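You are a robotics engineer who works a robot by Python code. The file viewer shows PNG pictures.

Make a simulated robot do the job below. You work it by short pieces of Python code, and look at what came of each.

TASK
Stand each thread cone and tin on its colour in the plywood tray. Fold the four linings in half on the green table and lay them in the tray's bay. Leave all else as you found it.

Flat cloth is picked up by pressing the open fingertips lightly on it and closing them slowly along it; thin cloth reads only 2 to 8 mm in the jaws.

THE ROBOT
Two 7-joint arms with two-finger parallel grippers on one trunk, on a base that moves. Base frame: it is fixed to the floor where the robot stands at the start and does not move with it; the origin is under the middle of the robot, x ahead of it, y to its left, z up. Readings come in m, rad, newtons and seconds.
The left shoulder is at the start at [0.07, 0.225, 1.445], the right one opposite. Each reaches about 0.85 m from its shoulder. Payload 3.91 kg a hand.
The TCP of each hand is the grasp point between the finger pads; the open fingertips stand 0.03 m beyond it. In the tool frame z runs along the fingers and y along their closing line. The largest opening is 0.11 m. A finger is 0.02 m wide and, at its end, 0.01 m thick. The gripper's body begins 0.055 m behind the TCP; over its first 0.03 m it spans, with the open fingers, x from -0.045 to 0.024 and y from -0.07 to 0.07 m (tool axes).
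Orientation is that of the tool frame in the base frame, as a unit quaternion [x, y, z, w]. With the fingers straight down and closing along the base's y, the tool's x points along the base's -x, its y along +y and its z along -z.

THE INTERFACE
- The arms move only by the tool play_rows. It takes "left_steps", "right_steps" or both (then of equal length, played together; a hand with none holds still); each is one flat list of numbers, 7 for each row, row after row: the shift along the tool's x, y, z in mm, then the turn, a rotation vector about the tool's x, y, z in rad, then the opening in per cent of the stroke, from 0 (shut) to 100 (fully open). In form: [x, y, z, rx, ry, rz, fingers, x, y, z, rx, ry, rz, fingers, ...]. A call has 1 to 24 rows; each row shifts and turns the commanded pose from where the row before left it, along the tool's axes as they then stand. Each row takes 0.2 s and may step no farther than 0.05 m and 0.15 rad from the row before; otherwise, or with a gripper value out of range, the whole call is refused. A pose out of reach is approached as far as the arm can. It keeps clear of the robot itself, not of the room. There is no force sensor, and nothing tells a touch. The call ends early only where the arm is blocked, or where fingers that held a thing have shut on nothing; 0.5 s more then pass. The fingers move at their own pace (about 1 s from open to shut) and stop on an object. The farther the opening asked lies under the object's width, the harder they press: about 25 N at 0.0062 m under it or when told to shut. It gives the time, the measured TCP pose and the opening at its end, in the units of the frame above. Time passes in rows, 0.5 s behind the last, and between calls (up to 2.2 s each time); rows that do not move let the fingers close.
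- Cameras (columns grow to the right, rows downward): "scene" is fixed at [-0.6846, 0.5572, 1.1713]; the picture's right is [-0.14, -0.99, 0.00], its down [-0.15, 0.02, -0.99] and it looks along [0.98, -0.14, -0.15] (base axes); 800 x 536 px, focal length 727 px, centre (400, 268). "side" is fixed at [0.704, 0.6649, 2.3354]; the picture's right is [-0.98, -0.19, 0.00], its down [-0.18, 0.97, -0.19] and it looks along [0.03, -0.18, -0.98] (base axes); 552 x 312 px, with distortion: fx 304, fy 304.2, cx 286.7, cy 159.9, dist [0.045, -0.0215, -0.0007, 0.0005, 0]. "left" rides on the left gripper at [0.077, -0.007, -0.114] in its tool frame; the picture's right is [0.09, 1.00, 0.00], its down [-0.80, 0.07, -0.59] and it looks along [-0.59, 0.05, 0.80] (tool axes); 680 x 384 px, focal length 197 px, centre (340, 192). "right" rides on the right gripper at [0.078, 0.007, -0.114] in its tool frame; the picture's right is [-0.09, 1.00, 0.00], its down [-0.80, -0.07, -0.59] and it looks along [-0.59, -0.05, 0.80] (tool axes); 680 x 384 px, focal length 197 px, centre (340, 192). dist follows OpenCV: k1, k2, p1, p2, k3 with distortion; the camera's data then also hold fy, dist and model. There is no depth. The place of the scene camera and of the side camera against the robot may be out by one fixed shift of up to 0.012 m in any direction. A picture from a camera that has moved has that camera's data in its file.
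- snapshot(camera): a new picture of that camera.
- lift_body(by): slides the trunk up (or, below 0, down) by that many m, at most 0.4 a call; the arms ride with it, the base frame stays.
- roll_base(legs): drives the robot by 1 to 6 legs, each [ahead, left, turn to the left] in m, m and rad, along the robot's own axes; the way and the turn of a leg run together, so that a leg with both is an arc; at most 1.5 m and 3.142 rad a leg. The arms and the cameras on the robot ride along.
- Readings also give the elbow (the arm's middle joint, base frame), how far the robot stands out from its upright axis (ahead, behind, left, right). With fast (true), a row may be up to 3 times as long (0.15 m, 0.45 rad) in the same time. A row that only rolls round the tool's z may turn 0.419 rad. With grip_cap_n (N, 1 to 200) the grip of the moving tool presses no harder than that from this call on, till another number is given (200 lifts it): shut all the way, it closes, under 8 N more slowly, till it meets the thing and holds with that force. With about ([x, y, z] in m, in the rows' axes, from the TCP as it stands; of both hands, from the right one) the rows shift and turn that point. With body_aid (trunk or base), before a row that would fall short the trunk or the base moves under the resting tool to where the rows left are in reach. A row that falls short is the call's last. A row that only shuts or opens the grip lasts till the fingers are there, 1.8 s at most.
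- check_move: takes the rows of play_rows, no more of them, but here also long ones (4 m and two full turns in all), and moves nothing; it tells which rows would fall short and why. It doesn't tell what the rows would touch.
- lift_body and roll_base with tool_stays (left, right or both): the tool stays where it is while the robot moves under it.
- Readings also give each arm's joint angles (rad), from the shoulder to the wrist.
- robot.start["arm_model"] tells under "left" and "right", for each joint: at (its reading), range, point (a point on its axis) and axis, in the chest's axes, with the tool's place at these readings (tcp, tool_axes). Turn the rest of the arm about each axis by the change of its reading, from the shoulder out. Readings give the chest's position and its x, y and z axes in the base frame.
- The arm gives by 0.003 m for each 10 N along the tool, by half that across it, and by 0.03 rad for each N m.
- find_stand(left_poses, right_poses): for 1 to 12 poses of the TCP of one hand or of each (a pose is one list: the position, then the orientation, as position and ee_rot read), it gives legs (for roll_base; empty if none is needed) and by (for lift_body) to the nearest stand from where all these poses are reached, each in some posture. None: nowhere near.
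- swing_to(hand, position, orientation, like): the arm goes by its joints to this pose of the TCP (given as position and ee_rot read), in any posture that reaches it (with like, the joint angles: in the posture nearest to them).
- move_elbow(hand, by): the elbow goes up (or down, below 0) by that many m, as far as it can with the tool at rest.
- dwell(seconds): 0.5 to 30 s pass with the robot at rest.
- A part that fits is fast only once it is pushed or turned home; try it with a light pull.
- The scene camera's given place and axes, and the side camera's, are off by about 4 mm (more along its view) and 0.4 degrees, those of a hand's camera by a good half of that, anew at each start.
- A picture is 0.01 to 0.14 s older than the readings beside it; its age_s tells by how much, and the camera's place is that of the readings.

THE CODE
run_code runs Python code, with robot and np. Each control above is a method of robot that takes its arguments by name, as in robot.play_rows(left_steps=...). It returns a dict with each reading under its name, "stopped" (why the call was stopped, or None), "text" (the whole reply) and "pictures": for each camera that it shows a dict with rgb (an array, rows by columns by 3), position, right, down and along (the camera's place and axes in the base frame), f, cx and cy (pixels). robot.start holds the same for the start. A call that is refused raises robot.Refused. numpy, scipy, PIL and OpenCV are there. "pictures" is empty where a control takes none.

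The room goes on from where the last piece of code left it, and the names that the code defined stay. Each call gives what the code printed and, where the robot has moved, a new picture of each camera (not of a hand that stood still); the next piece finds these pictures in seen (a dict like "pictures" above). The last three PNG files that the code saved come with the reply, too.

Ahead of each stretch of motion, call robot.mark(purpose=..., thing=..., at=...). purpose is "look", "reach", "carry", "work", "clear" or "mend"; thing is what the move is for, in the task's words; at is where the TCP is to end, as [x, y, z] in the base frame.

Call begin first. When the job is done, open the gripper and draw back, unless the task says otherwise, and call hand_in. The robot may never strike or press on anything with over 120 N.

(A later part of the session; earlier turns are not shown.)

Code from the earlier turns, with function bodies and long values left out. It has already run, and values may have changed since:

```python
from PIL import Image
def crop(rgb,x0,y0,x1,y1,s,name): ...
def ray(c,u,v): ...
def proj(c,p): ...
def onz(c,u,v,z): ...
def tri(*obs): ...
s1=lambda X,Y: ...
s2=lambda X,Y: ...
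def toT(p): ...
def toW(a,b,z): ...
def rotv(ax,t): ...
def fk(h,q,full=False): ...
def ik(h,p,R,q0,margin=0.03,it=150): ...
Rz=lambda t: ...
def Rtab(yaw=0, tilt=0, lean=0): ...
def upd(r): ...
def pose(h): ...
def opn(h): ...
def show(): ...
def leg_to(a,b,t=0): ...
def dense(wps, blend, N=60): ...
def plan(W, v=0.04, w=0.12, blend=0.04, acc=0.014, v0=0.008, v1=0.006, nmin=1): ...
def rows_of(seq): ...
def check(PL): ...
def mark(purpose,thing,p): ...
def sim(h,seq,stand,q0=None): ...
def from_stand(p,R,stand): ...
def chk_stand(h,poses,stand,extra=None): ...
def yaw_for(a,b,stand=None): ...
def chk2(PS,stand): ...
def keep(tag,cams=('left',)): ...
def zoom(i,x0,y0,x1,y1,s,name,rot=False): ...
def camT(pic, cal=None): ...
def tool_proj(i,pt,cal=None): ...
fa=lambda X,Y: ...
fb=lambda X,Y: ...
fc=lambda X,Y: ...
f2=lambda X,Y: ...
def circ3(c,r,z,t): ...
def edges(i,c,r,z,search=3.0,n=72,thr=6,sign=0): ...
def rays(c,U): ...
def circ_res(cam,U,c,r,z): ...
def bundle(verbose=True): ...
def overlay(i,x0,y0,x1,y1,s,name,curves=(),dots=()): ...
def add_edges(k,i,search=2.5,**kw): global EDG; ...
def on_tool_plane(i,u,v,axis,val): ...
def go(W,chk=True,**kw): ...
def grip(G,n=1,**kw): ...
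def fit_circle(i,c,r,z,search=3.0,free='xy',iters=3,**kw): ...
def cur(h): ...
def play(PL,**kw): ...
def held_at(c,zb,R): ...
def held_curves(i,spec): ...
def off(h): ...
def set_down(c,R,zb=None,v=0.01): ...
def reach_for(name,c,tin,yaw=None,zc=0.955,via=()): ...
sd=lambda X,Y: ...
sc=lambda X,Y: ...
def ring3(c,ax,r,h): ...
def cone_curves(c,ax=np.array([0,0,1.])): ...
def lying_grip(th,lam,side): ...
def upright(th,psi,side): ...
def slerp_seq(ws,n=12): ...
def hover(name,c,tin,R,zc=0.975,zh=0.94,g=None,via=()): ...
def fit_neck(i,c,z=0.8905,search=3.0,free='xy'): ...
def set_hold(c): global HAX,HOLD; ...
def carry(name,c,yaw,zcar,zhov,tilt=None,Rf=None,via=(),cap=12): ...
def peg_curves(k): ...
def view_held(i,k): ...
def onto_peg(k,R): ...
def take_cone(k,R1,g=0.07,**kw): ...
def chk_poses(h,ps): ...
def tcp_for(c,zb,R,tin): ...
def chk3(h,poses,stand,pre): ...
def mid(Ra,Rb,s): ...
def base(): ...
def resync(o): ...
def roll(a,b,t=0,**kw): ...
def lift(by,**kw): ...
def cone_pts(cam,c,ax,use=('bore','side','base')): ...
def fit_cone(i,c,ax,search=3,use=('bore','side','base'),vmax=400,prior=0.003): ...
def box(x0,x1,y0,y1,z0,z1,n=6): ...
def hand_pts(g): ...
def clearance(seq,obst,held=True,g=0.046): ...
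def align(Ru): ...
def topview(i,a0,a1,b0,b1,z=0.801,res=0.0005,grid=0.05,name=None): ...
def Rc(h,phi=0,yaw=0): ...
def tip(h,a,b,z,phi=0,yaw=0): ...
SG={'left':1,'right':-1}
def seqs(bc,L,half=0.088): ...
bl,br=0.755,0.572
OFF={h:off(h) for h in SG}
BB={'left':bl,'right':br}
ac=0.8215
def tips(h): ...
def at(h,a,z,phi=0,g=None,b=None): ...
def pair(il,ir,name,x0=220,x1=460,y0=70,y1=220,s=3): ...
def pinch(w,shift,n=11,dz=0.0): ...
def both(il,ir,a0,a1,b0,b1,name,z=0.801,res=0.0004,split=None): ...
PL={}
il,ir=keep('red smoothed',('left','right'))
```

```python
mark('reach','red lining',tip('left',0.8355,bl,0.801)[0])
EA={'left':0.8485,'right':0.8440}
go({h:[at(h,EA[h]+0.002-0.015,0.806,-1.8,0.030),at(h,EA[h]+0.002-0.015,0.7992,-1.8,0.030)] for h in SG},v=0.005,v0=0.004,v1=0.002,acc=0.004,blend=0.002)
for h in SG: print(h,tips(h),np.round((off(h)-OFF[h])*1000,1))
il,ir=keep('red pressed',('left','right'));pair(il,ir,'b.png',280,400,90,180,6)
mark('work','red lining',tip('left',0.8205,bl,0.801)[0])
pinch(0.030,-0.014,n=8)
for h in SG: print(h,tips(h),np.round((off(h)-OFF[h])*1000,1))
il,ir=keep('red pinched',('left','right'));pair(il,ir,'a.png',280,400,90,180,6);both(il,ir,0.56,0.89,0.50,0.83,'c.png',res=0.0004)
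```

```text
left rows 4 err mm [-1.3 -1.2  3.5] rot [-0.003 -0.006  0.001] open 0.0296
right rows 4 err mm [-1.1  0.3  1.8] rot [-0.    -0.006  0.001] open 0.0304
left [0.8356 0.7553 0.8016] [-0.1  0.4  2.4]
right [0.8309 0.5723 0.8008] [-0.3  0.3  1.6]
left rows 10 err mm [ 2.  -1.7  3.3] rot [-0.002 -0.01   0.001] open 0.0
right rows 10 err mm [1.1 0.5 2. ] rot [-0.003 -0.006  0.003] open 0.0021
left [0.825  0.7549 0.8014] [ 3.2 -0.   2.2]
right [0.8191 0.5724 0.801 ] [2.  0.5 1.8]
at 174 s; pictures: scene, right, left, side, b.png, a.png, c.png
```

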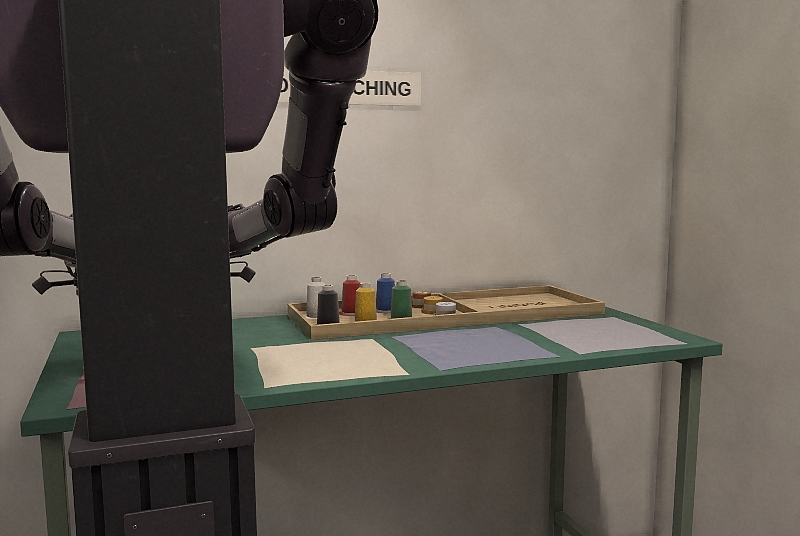

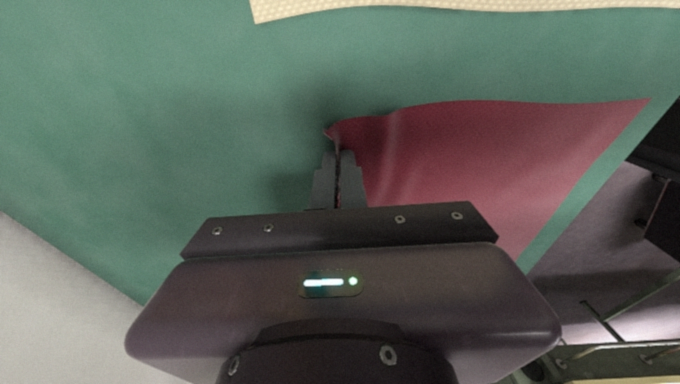

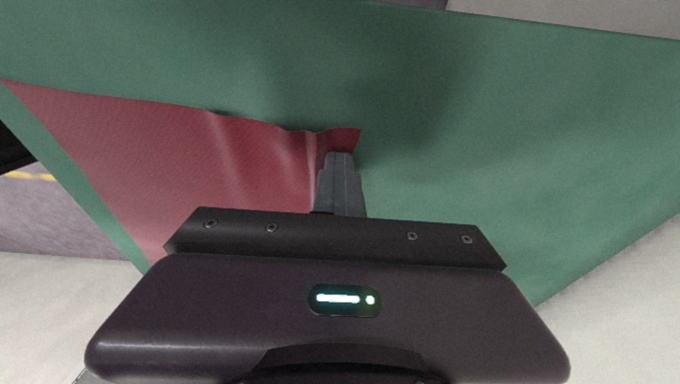

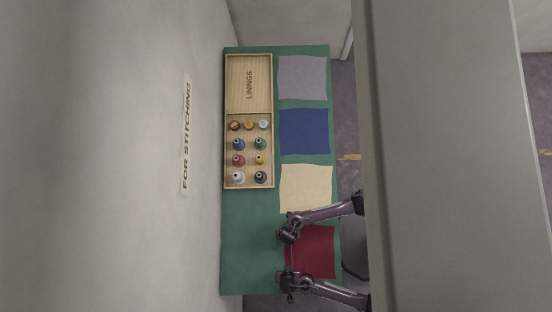

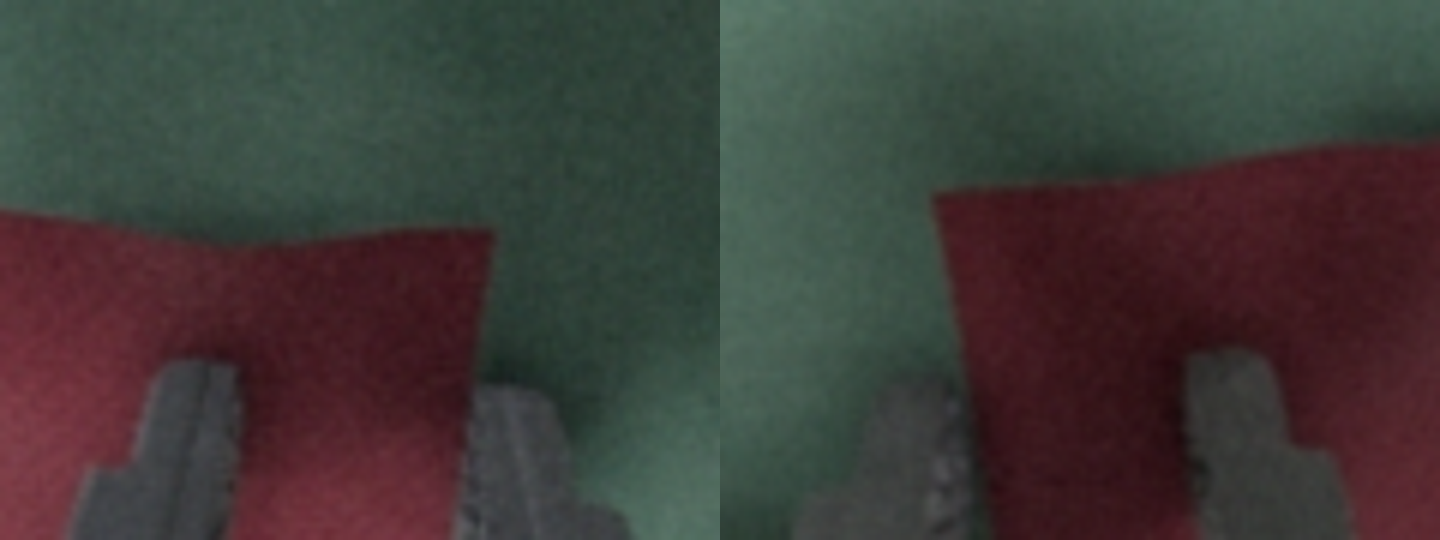

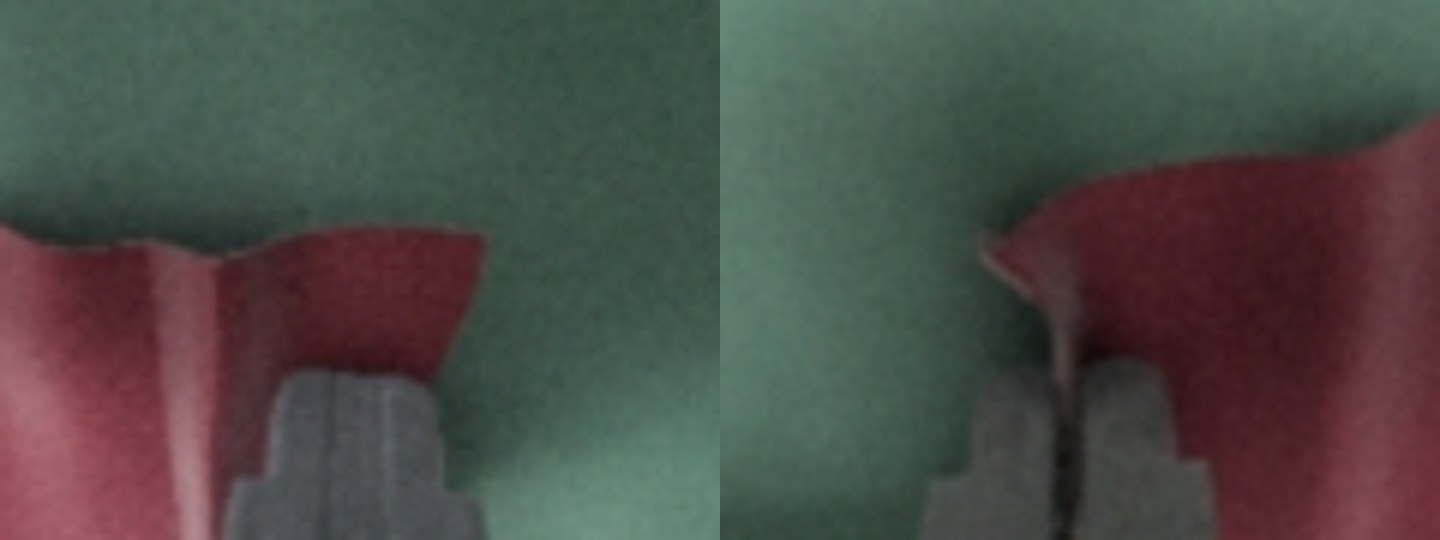

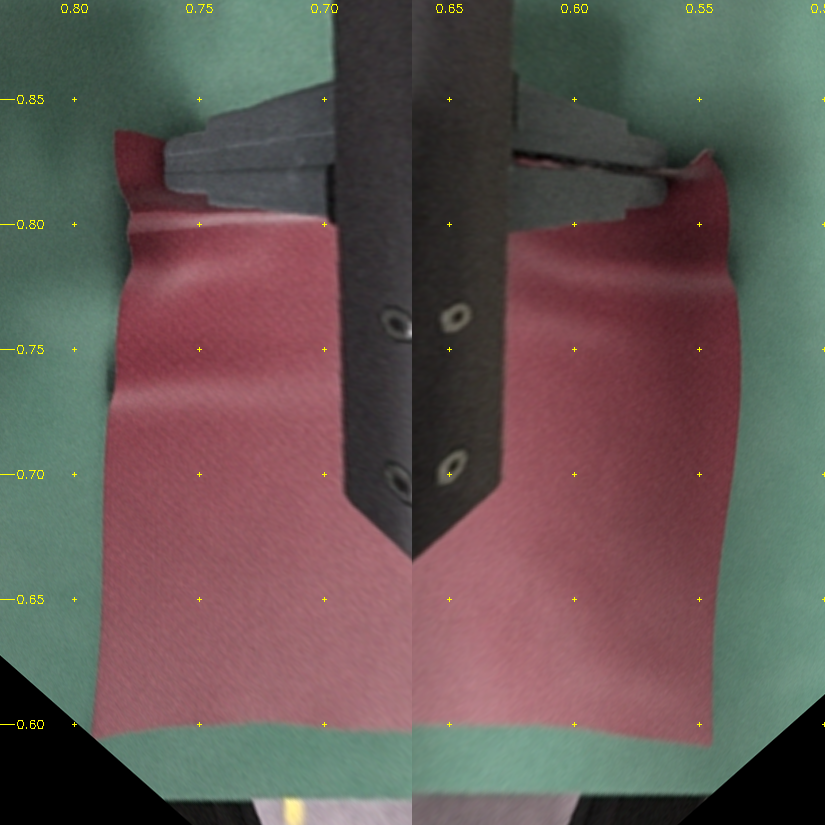

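```python
mark('mend','red lining',tip('left',0.838,bl,0.808)[0])
p,R,_=cur('left');L=[(.006,0,0),(.012,0,0),(.016,0.0005,0),(.016,0.006,0),(.017,0.010,0.016),(.018,0.011,0.032),(.018,0.011,0.032)]
play({'left':[(p,R,0)]+[(p+[x,0,z],R,g) for x,z,g in L]})
print(tips('left'),np.round((off('left')-OFF['left'])*1000,1))
il,ir=keep('red smoothed',('left','right'));pair(il,ir,'b.png',280,400,90,180,6);topview(il,0.74,0.89,0.66,0.83,res=0.0002,grid=0.01,name='a.png');
```

```text
left rows 7 err mm [-0.9 -1.5  1.1] rot [-0.004 -0.001  0.003] open 0.0319
[0.8398 0.755  0.8102] [0.3 0.1 0. ]
at 176 s; pictures: scene, left, side, b.png, a.png
```

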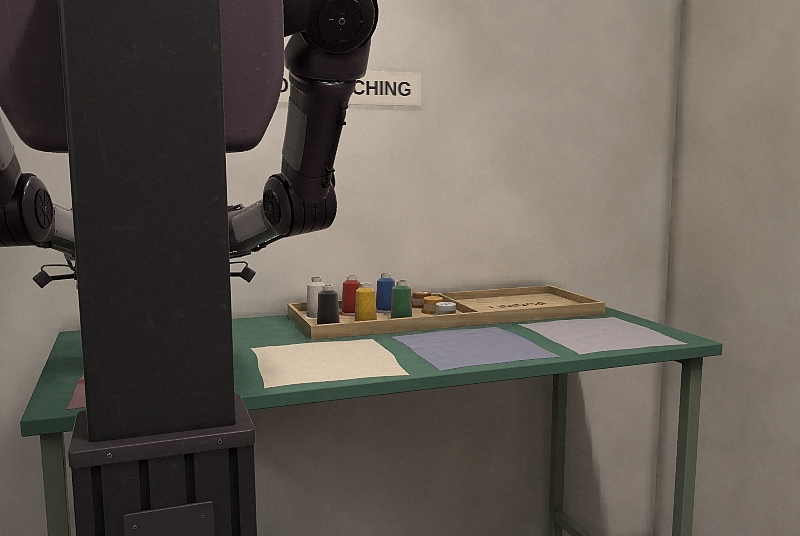

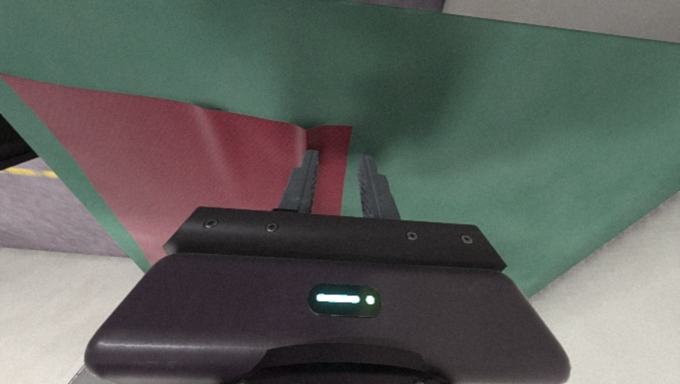

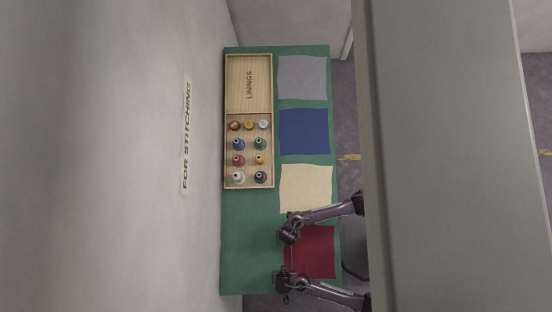

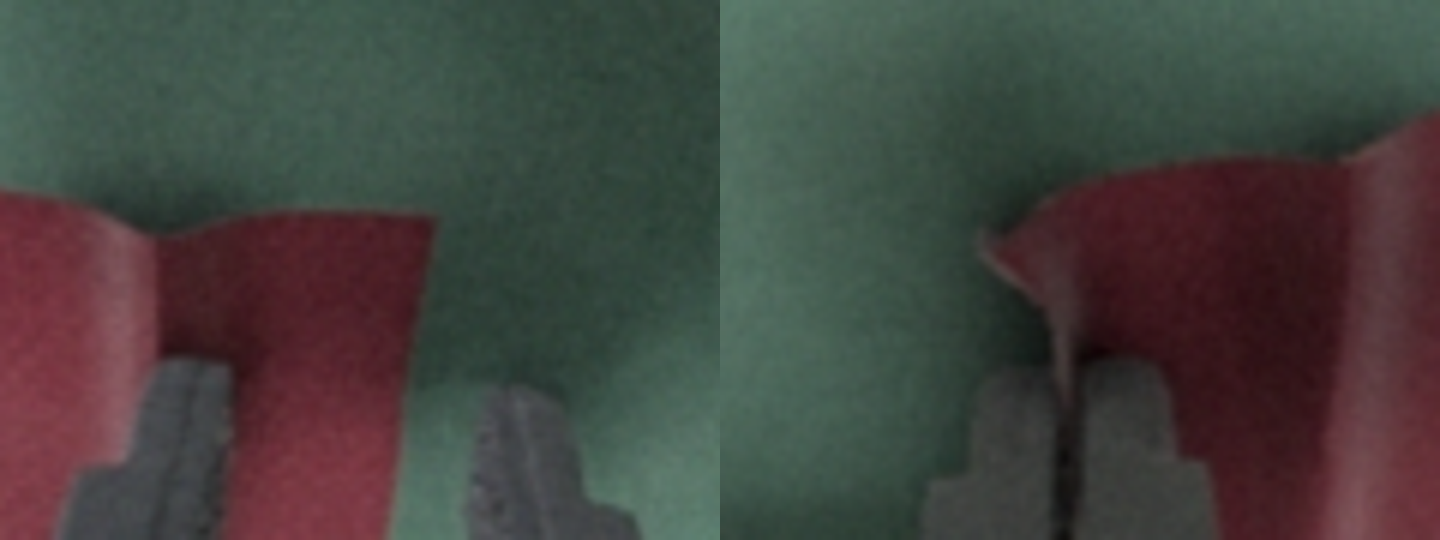

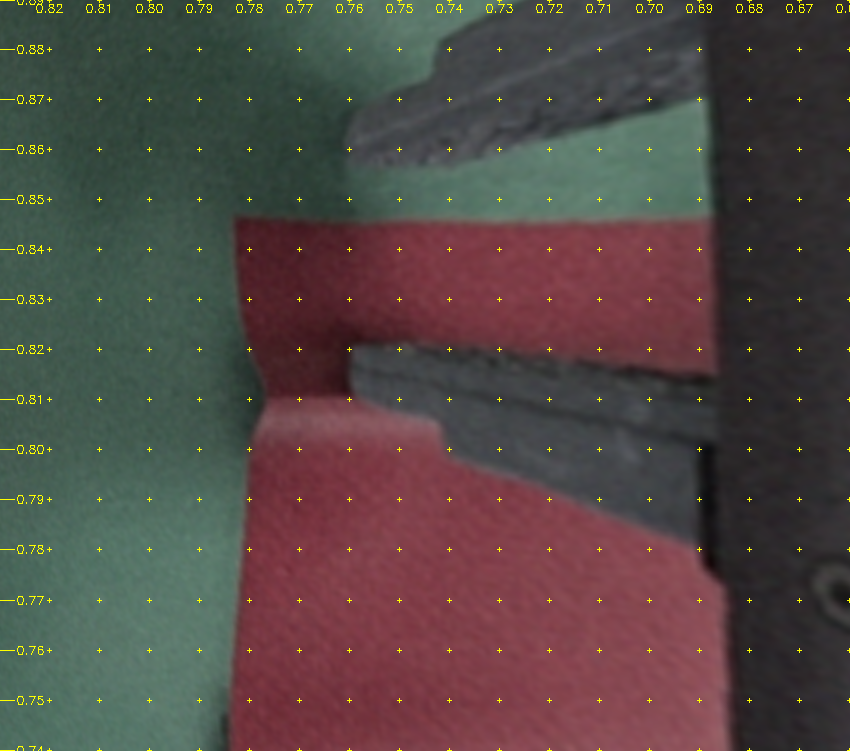

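```python
def pinch(w,shift,n=11,dz=0.0,hands=('left','right')):
    PL={}
    for h in hands:
        p,R,_=cur(h);gs=np.r_[np.linspace(w,0,n+1)[1:],0,0];ss=np.r_[0,np.linspace(0,1,n+1)[1:],1]
        PL[h]=[(p,R,w)]+[(p+np.array([shift*s,0,dz*s]),R,g) for s,g in zip(ss,gs)]
    return play(PL,grip_cap_n=200)
h='left';go({h:[at(h,0.8377,0.7993,-1.5,0.032)]},v=0.005,v0=0.004,v1=0.002,acc=0.004)
print(h,tips(h),np.round((off(h)-OFF[h])*1000,1));il,ir=keep('red pressed',('left','right'));pair(il,ir,'b.png',280,400,90,180,6)
mark('work','red lining',tip('left',0.825,bl,0.801)[0])
pinch(0.032,-0.013,n=8,hands=('left',))
for h in SG: print(h,tips(h),np.round((off(h)-OFF[h])*1000,1),opn(h))
il,ir=keep('red pinched',('left','right'));pair(il,ir,'a.png',280,400,90,180,6);both(il,ir,0.56,0.89,0.50,0.83,'c.png',res=0.0004)
```

```text
left rows 3 err mm [-0.9 -1.4  2.6] rot [-0.006  0.     0.001] open 0.0321
left [0.838  0.755  0.8008] [0.3 0.2 1.5]
left rows 10 err mm [ 0.9 -1.8  3. ] rot [ 0.001 -0.005  0.001] open 0.0021
left [0.8269 0.7549 0.8012] [ 2.1 -0.1  1.9] 0.0021
right [0.817  0.5723 0.801 ] [0.  0.4 1.8] 0.0021
at 179 s; pictures: scene, left, side, b.png, a.png, c.png
```

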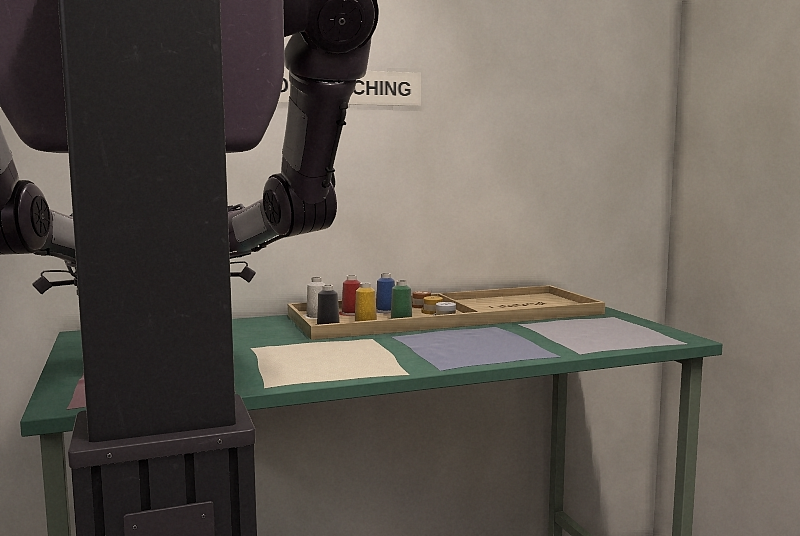

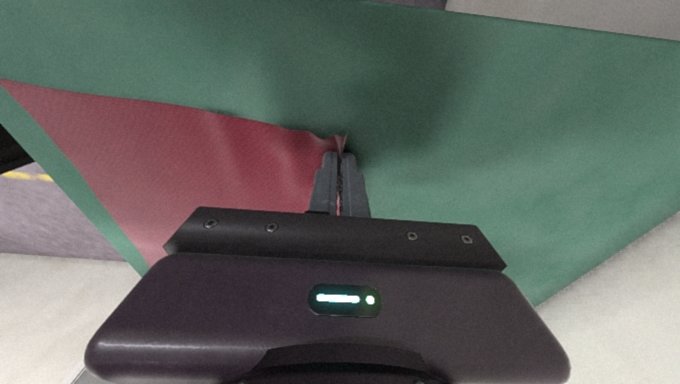

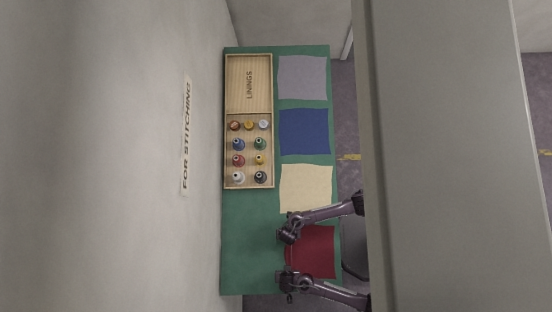

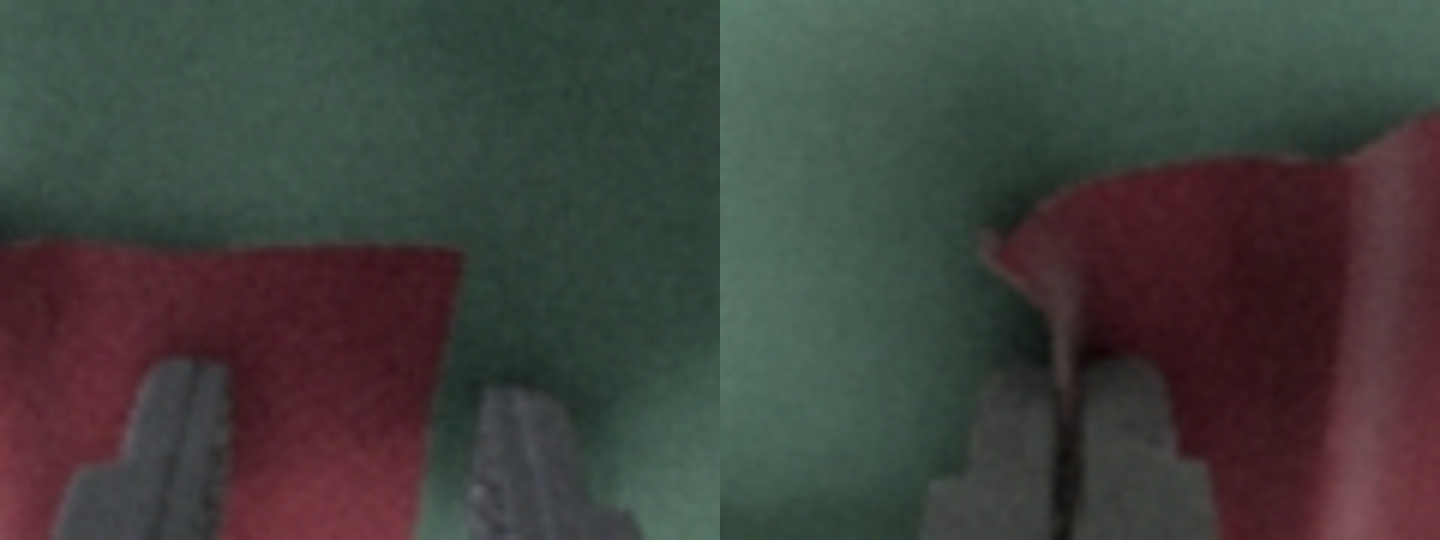

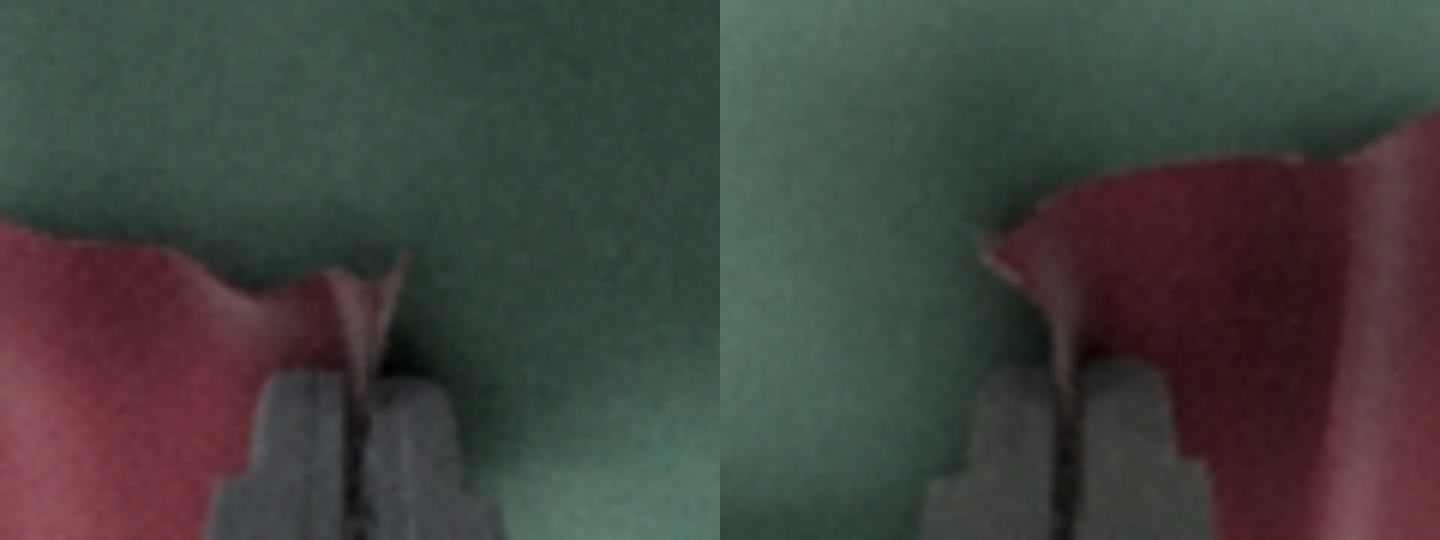

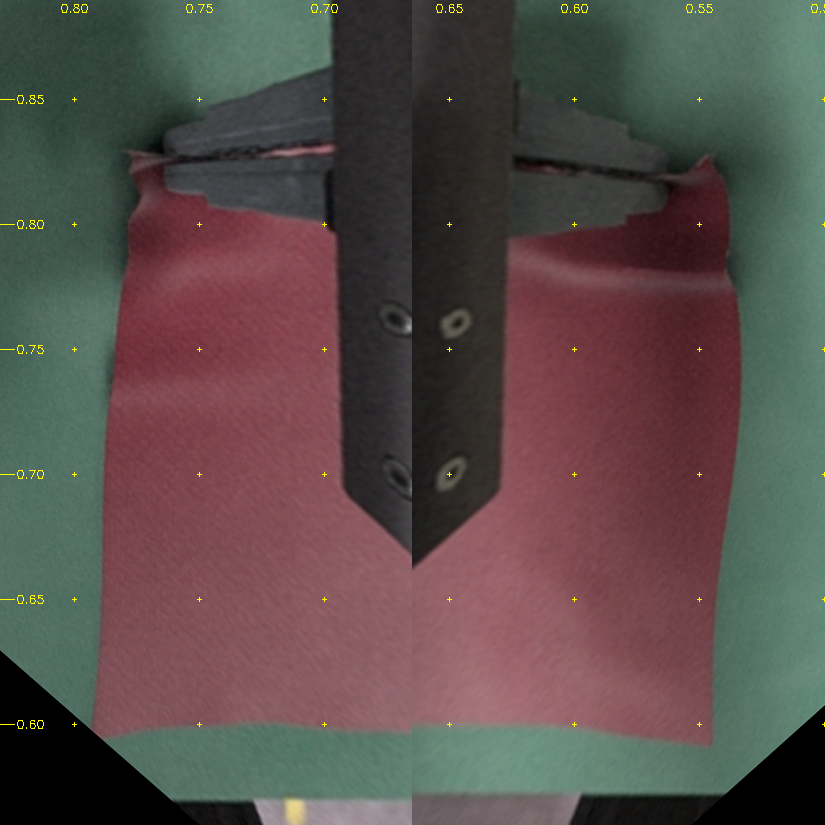

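```python
def fold(an,ell=0.026,phi=40,L=0.258):
    W={}
    for h in SG:
        ac_=an[h]+L/2;r=L/2-ell;a0=tips(h)[0]
        W[h]=[at(h,a0-0.006,0.822,0),at(h,ac_+0.62*r,0.801+0.58*r,8),at(h,ac_,0.801+0.88*r,19),at(h,ac_-0.62*r,0.801+0.56*r,31),at(h,an[h]+ell+0.002,0.819,phi)]
    return go(W,v=[0.014,0.02,0.02,0.02,0.015],blend=0.03,acc=0.006,v0=0.005,v1=0.004)
mark('work','red lining',tip('left',0.627,bl,0.819,40)[0])
fold({'left':0.599,'right':0.597});show()
il,ir,iD2=keep('red folded held',('left','right','side'));pair(il,ir,'a.png',200,480,40,220,3);both(il,ir,0.55,0.80,0.50,0.83,'c.png',res=0.0003)
```

```text
left rows 18 err mm [-0.8 -1.4  1.4] rot [-0.    -0.002  0.004] open 0.0021
right rows 18 err mm [-0.3 -0.1  0.5] rot [-0.003 -0.003 -0.001] open 0.0021
left [0.6081 0.7553 0.8423] z [ 0.644   0.0021 -0.765 ] y [0.765  0.0029 0.644 ] open 0.0021 q [-0.26  0.48 -1.03  1.85  0.87 -0.73 -1.25] elb [0.2872 1.0112 1.092 ]
right [0.6063 0.5718 0.8423] z [ 0.6448 -0.0029 -0.7644] y [-0.7644 -0.0018 -0.6448] open 0.0021 q [ 0.82  0.57 -2.26  1.86  0.82 -1.22 -0.2 ] elb [0.5277 0.2894 1.174 ]
base [ 0.2789  0.6642 -0.0026] chest z 1.3603 stopped None t 183.4
at 183 s; pictures: scene, right, left, side, a.png, c.png
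```

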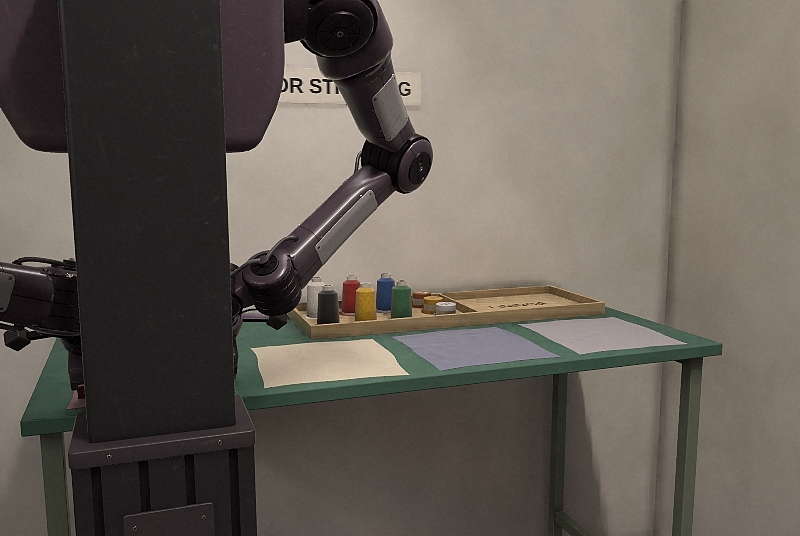

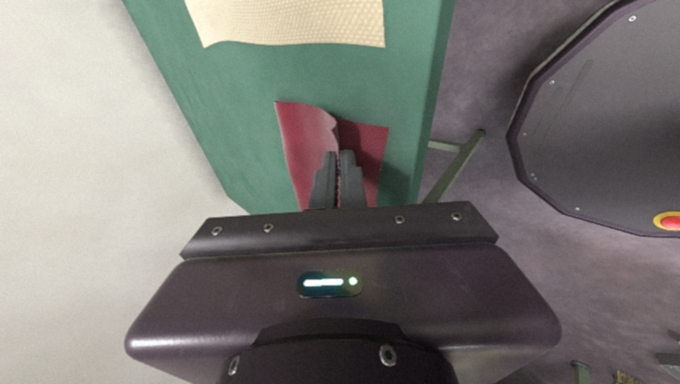

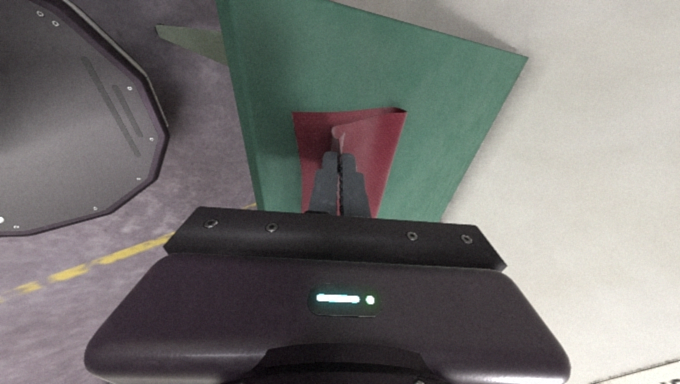

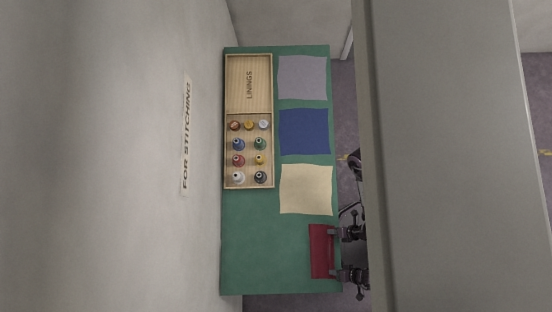

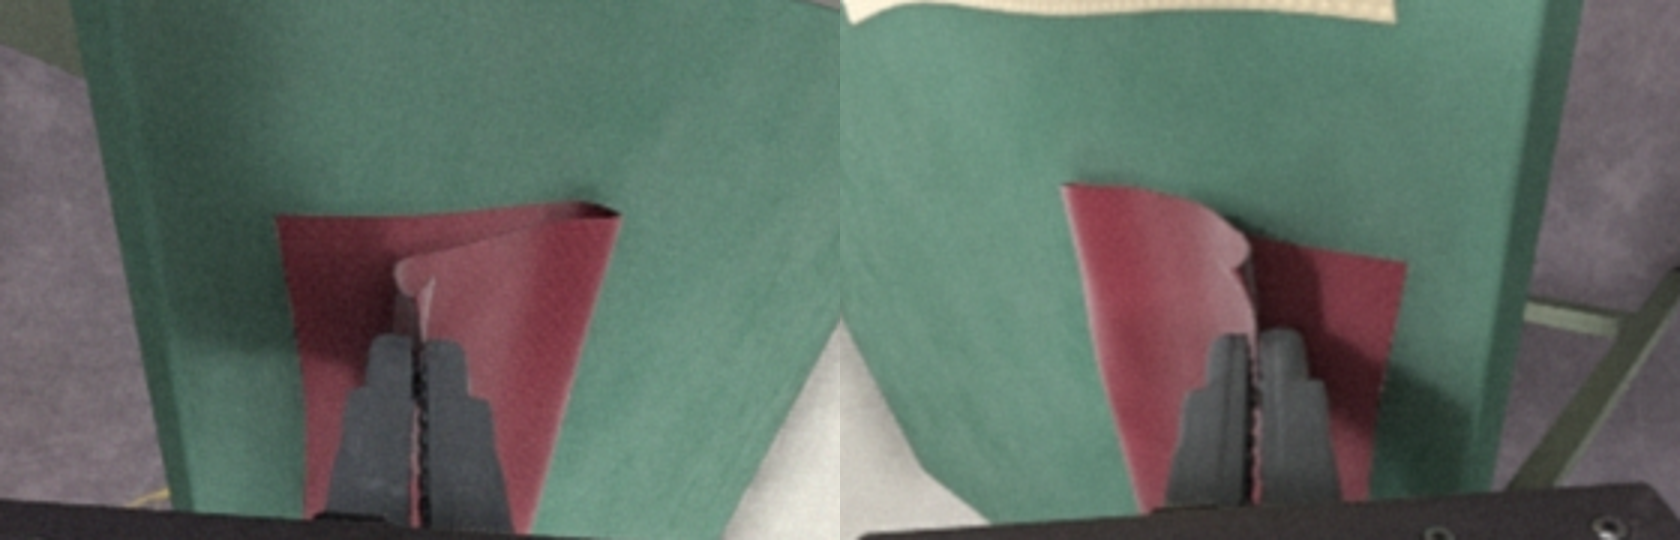

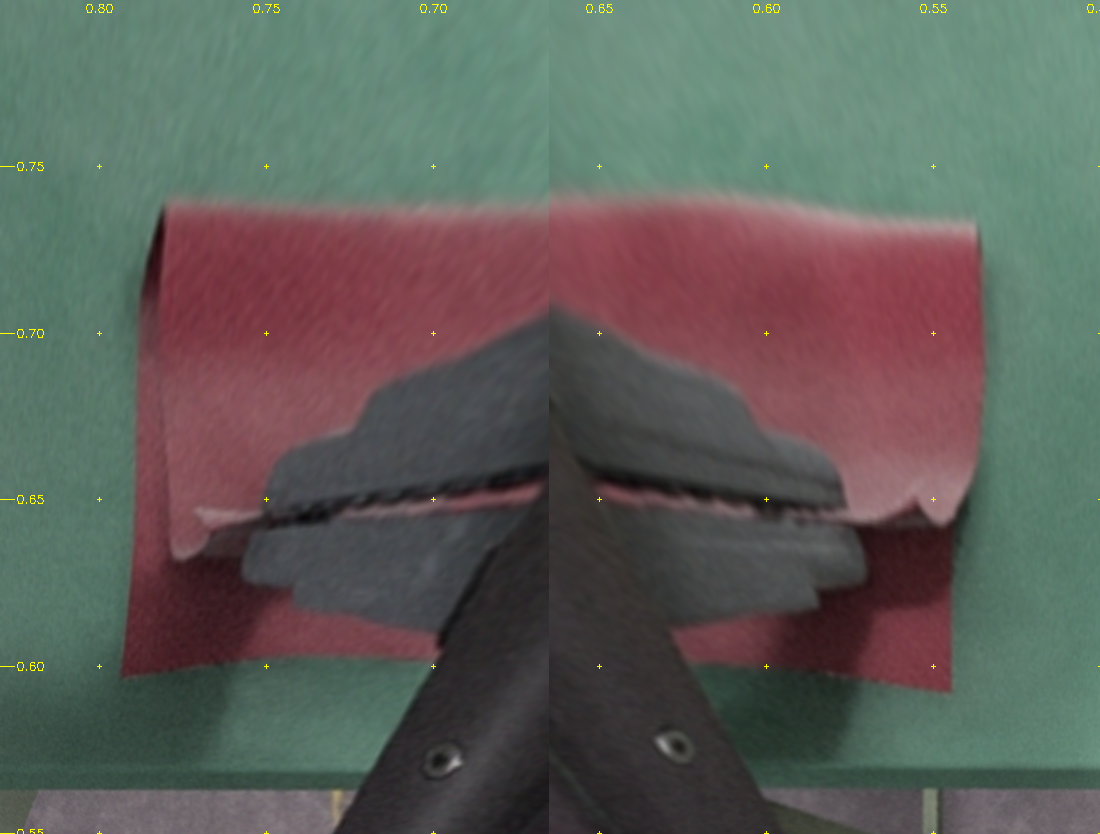

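```python
def release_fold(ahov,g1=0.024,g2=0.04):
    PL={};W={}
    for h in SG:
        p,R,_=cur(h);PL[h]=[(p,R,0),(p,R,g1),(p+[0,0,.002],R,g1),(p+[-.001,0,.004],R,g1)];a0=tips(h)[0]
        W[h]=[PL[h][-1],at(h,a0-0.028,0.836,36,g1),at(h,a0-0.02,0.872,26,g1),at(h,ahov[h],0.872,4,g2),at(h,ahov[h],0.845,-1.5,g2)]
    P2=plan(W,v=[0.012,0.022,0.03,0.02],blend=0.02,acc=0.008,v0=0.005)
    PL={h:PL[h]+P2[h][1:] for h in SG};t=check(PL);print(t);assert t.startswith('every');play(PL)
mark('clear','red lining',tip('left',0.715,bl,0.845)[0])
release_fold({'left':0.715,'right':0.712});show()
il,ir,iD2=keep('red folded',('left','right','side'));pair(il,ir,'a.png',160,520,40,220,2);both(il,ir,0.55,0.80,0.50,0.83,'c.png',res=0.0003,z=0.802)
```

```text
every row is in reach
left rows 16 err mm [-1.  -1.3  1.3] rot [ 0.001  0.001 -0.002] open 0.0382
right rows 16 err mm [-1.2  0.2  0.6] rot [-0.002  0.005  0.003] open 0.0382
left [0.716  0.7554 0.8752] z [-0.0269  0.0015 -0.9996] y [ 0.9996 -0.0022 -0.0269] open 0.0382 q [ 0.08  0.   -0.47  1.57  0.52 -1.67 -1.62] elb [0.3881 0.8811 1.063 ]
right [0.7124 0.5722 0.8754] z [-0.0315 -0.0024 -0.9995] y [-0.9995 -0.0034  0.0315] open 0.0382 q [ 0.05 -0.07 -0.2   1.57 -0.54 -1.68 -0.83] elb [0.38   0.4634 1.063 ]
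base [ 0.2804  0.6643 -0.0026] chest z 1.3603 stopped None t 187.6
at 188 s; pictures: scene, right, left, side, a.png, c.png
```

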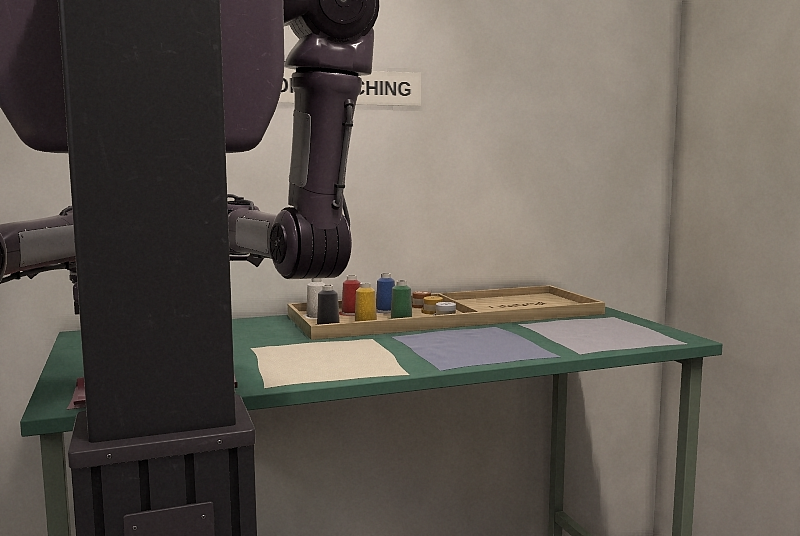

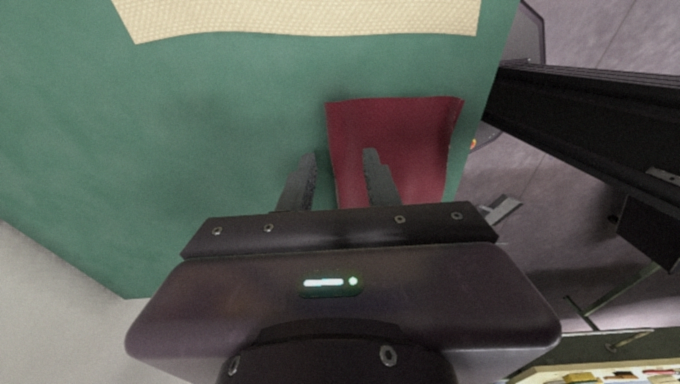

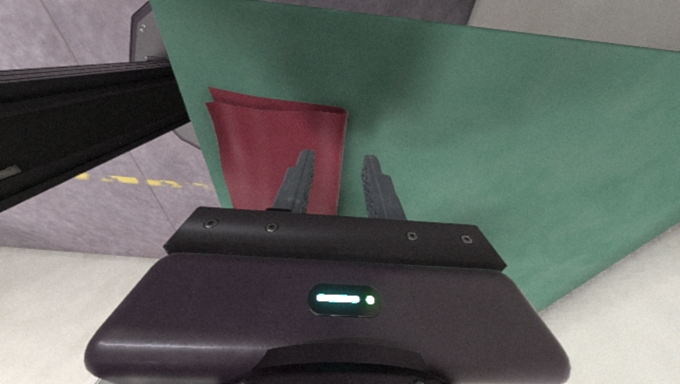

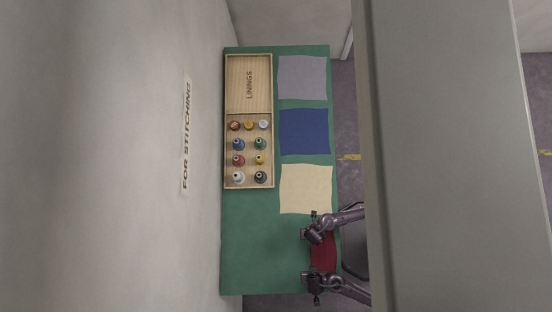

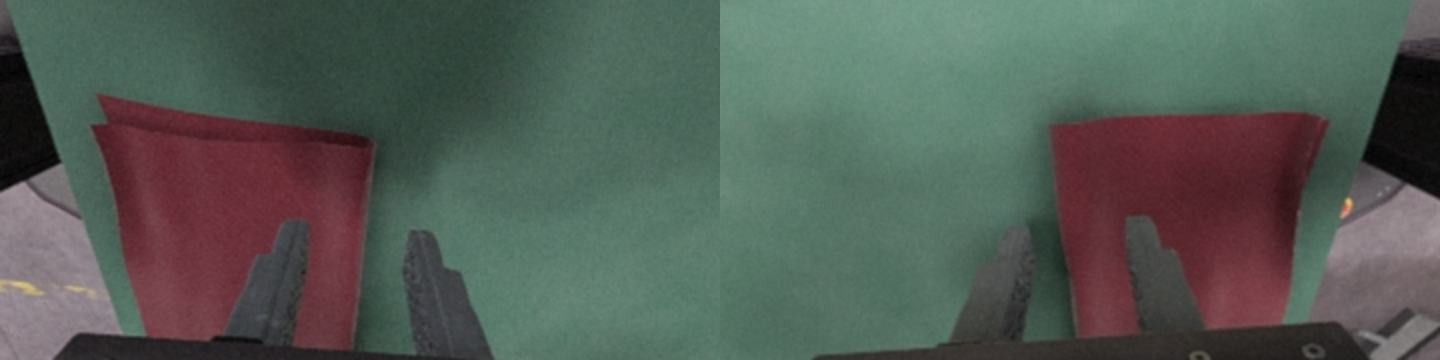

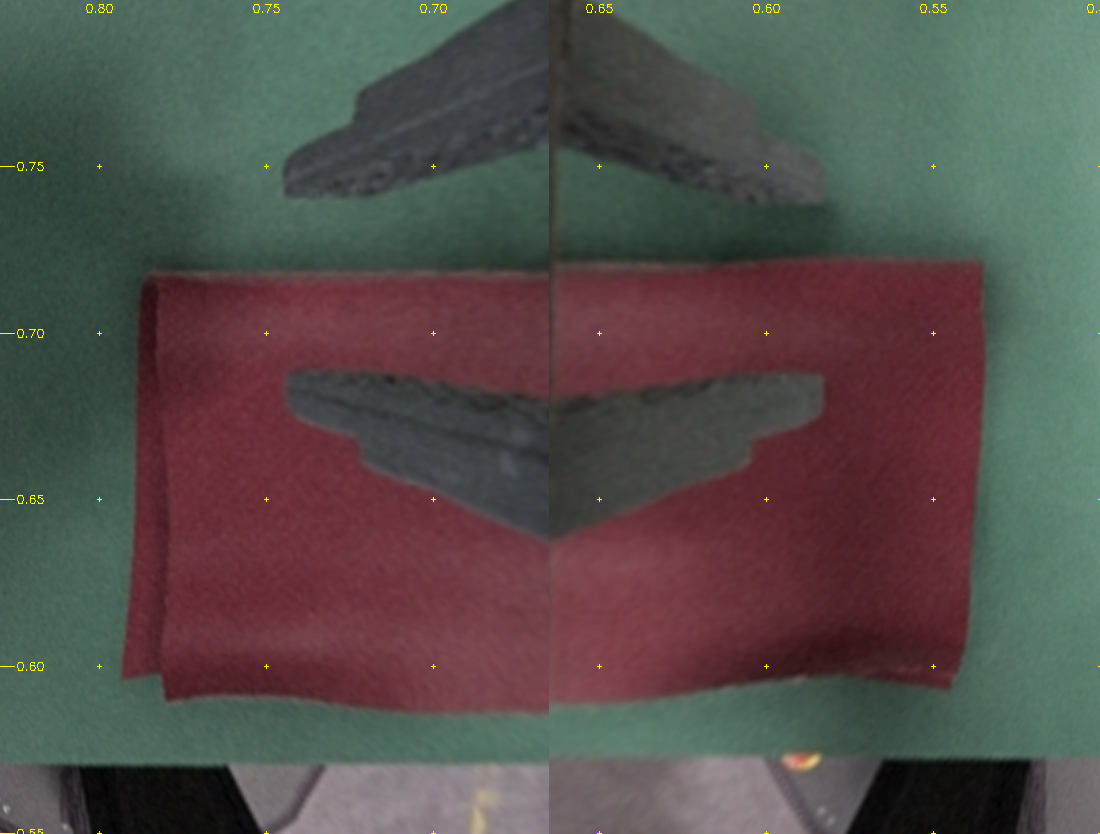

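```python
def press_pinch(EA,w,gap,phi,zc,tag,n=8):
    mark('reach',tag,tip('left',EA['left']+gap-w/2,BB['left'],0.801)[0])
    go({h:[at(h,EA[h]+gap-w/2,0.815,phi,w),at(h,EA[h]+gap-w/2,zc,phi,w)] for h in SG},v=[0.016,0.008],v1=0.002,acc=0.005,blend=0.006)
    for h in SG: print(h,'pressed',tips(h),np.round((off(h)-OFF[h])*1000,1),opn(h))
    il,ir=keep(tag+' pressed',('left','right'));pair(il,ir,'b.png',280,400,90,180,6)
def close_on(w,tag,n=8,shift=None):
    pinch(w,-(w/2-0.003) if shift is None else shift,n=n)
    for h in SG: print(h,'pinched',tips(h),np.round((off(h)-OFF[h])*1000,1),opn(h))
    il,ir=keep(tag+' pinched',('left','right'));pair(il,ir,'a.png',280,400,90,180,6);return il,ir
OFF={h:off(h) for h in SG};BB={'left':0.753,'right':0.570}
press_pinch({'left':0.7185,'right':0.7215},0.034,0.008,-2.6,0.7999,'folded red lining')
il,ir=close_on(0.034,'folded red lining');both(il,ir,0.55,0.80,0.50,0.83,'c.png',res=0.0004,z=0.802)
```

```text
left rows 6 err mm [-0.8 -1.3  2.5] rot [ 0.    -0.004 -0.002] open 0.035
right rows 6 err mm [-0.7  0.3  1.7] rot [-0.001 -0.003  0.001] open 0.035
left pressed [0.7098 0.753  0.8011] [ 0.2 -0.1  1.2] 0.035
right pressed [0.7131 0.57   0.801 ] [0.5 0.1 1.1] 0.035
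left rows 10 err mm [ 3.9 -3.3  6. ] rot [-0.011 -0.016  0.004] open 0.0036
right rows 10 err mm [3.8 0.5 4.6] rot [ 0.005 -0.008 -0.001] open 0.0068
left pinched [0.7009 0.7506 0.8046] [ 5.  -2.1  4.7] 0.0036
right pinched [0.7037 0.5704 0.8039] [5.  0.3 4. ] 0.0068
at 192 s; pictures: scene, right, left, side, b.png, a.png, c.png
```

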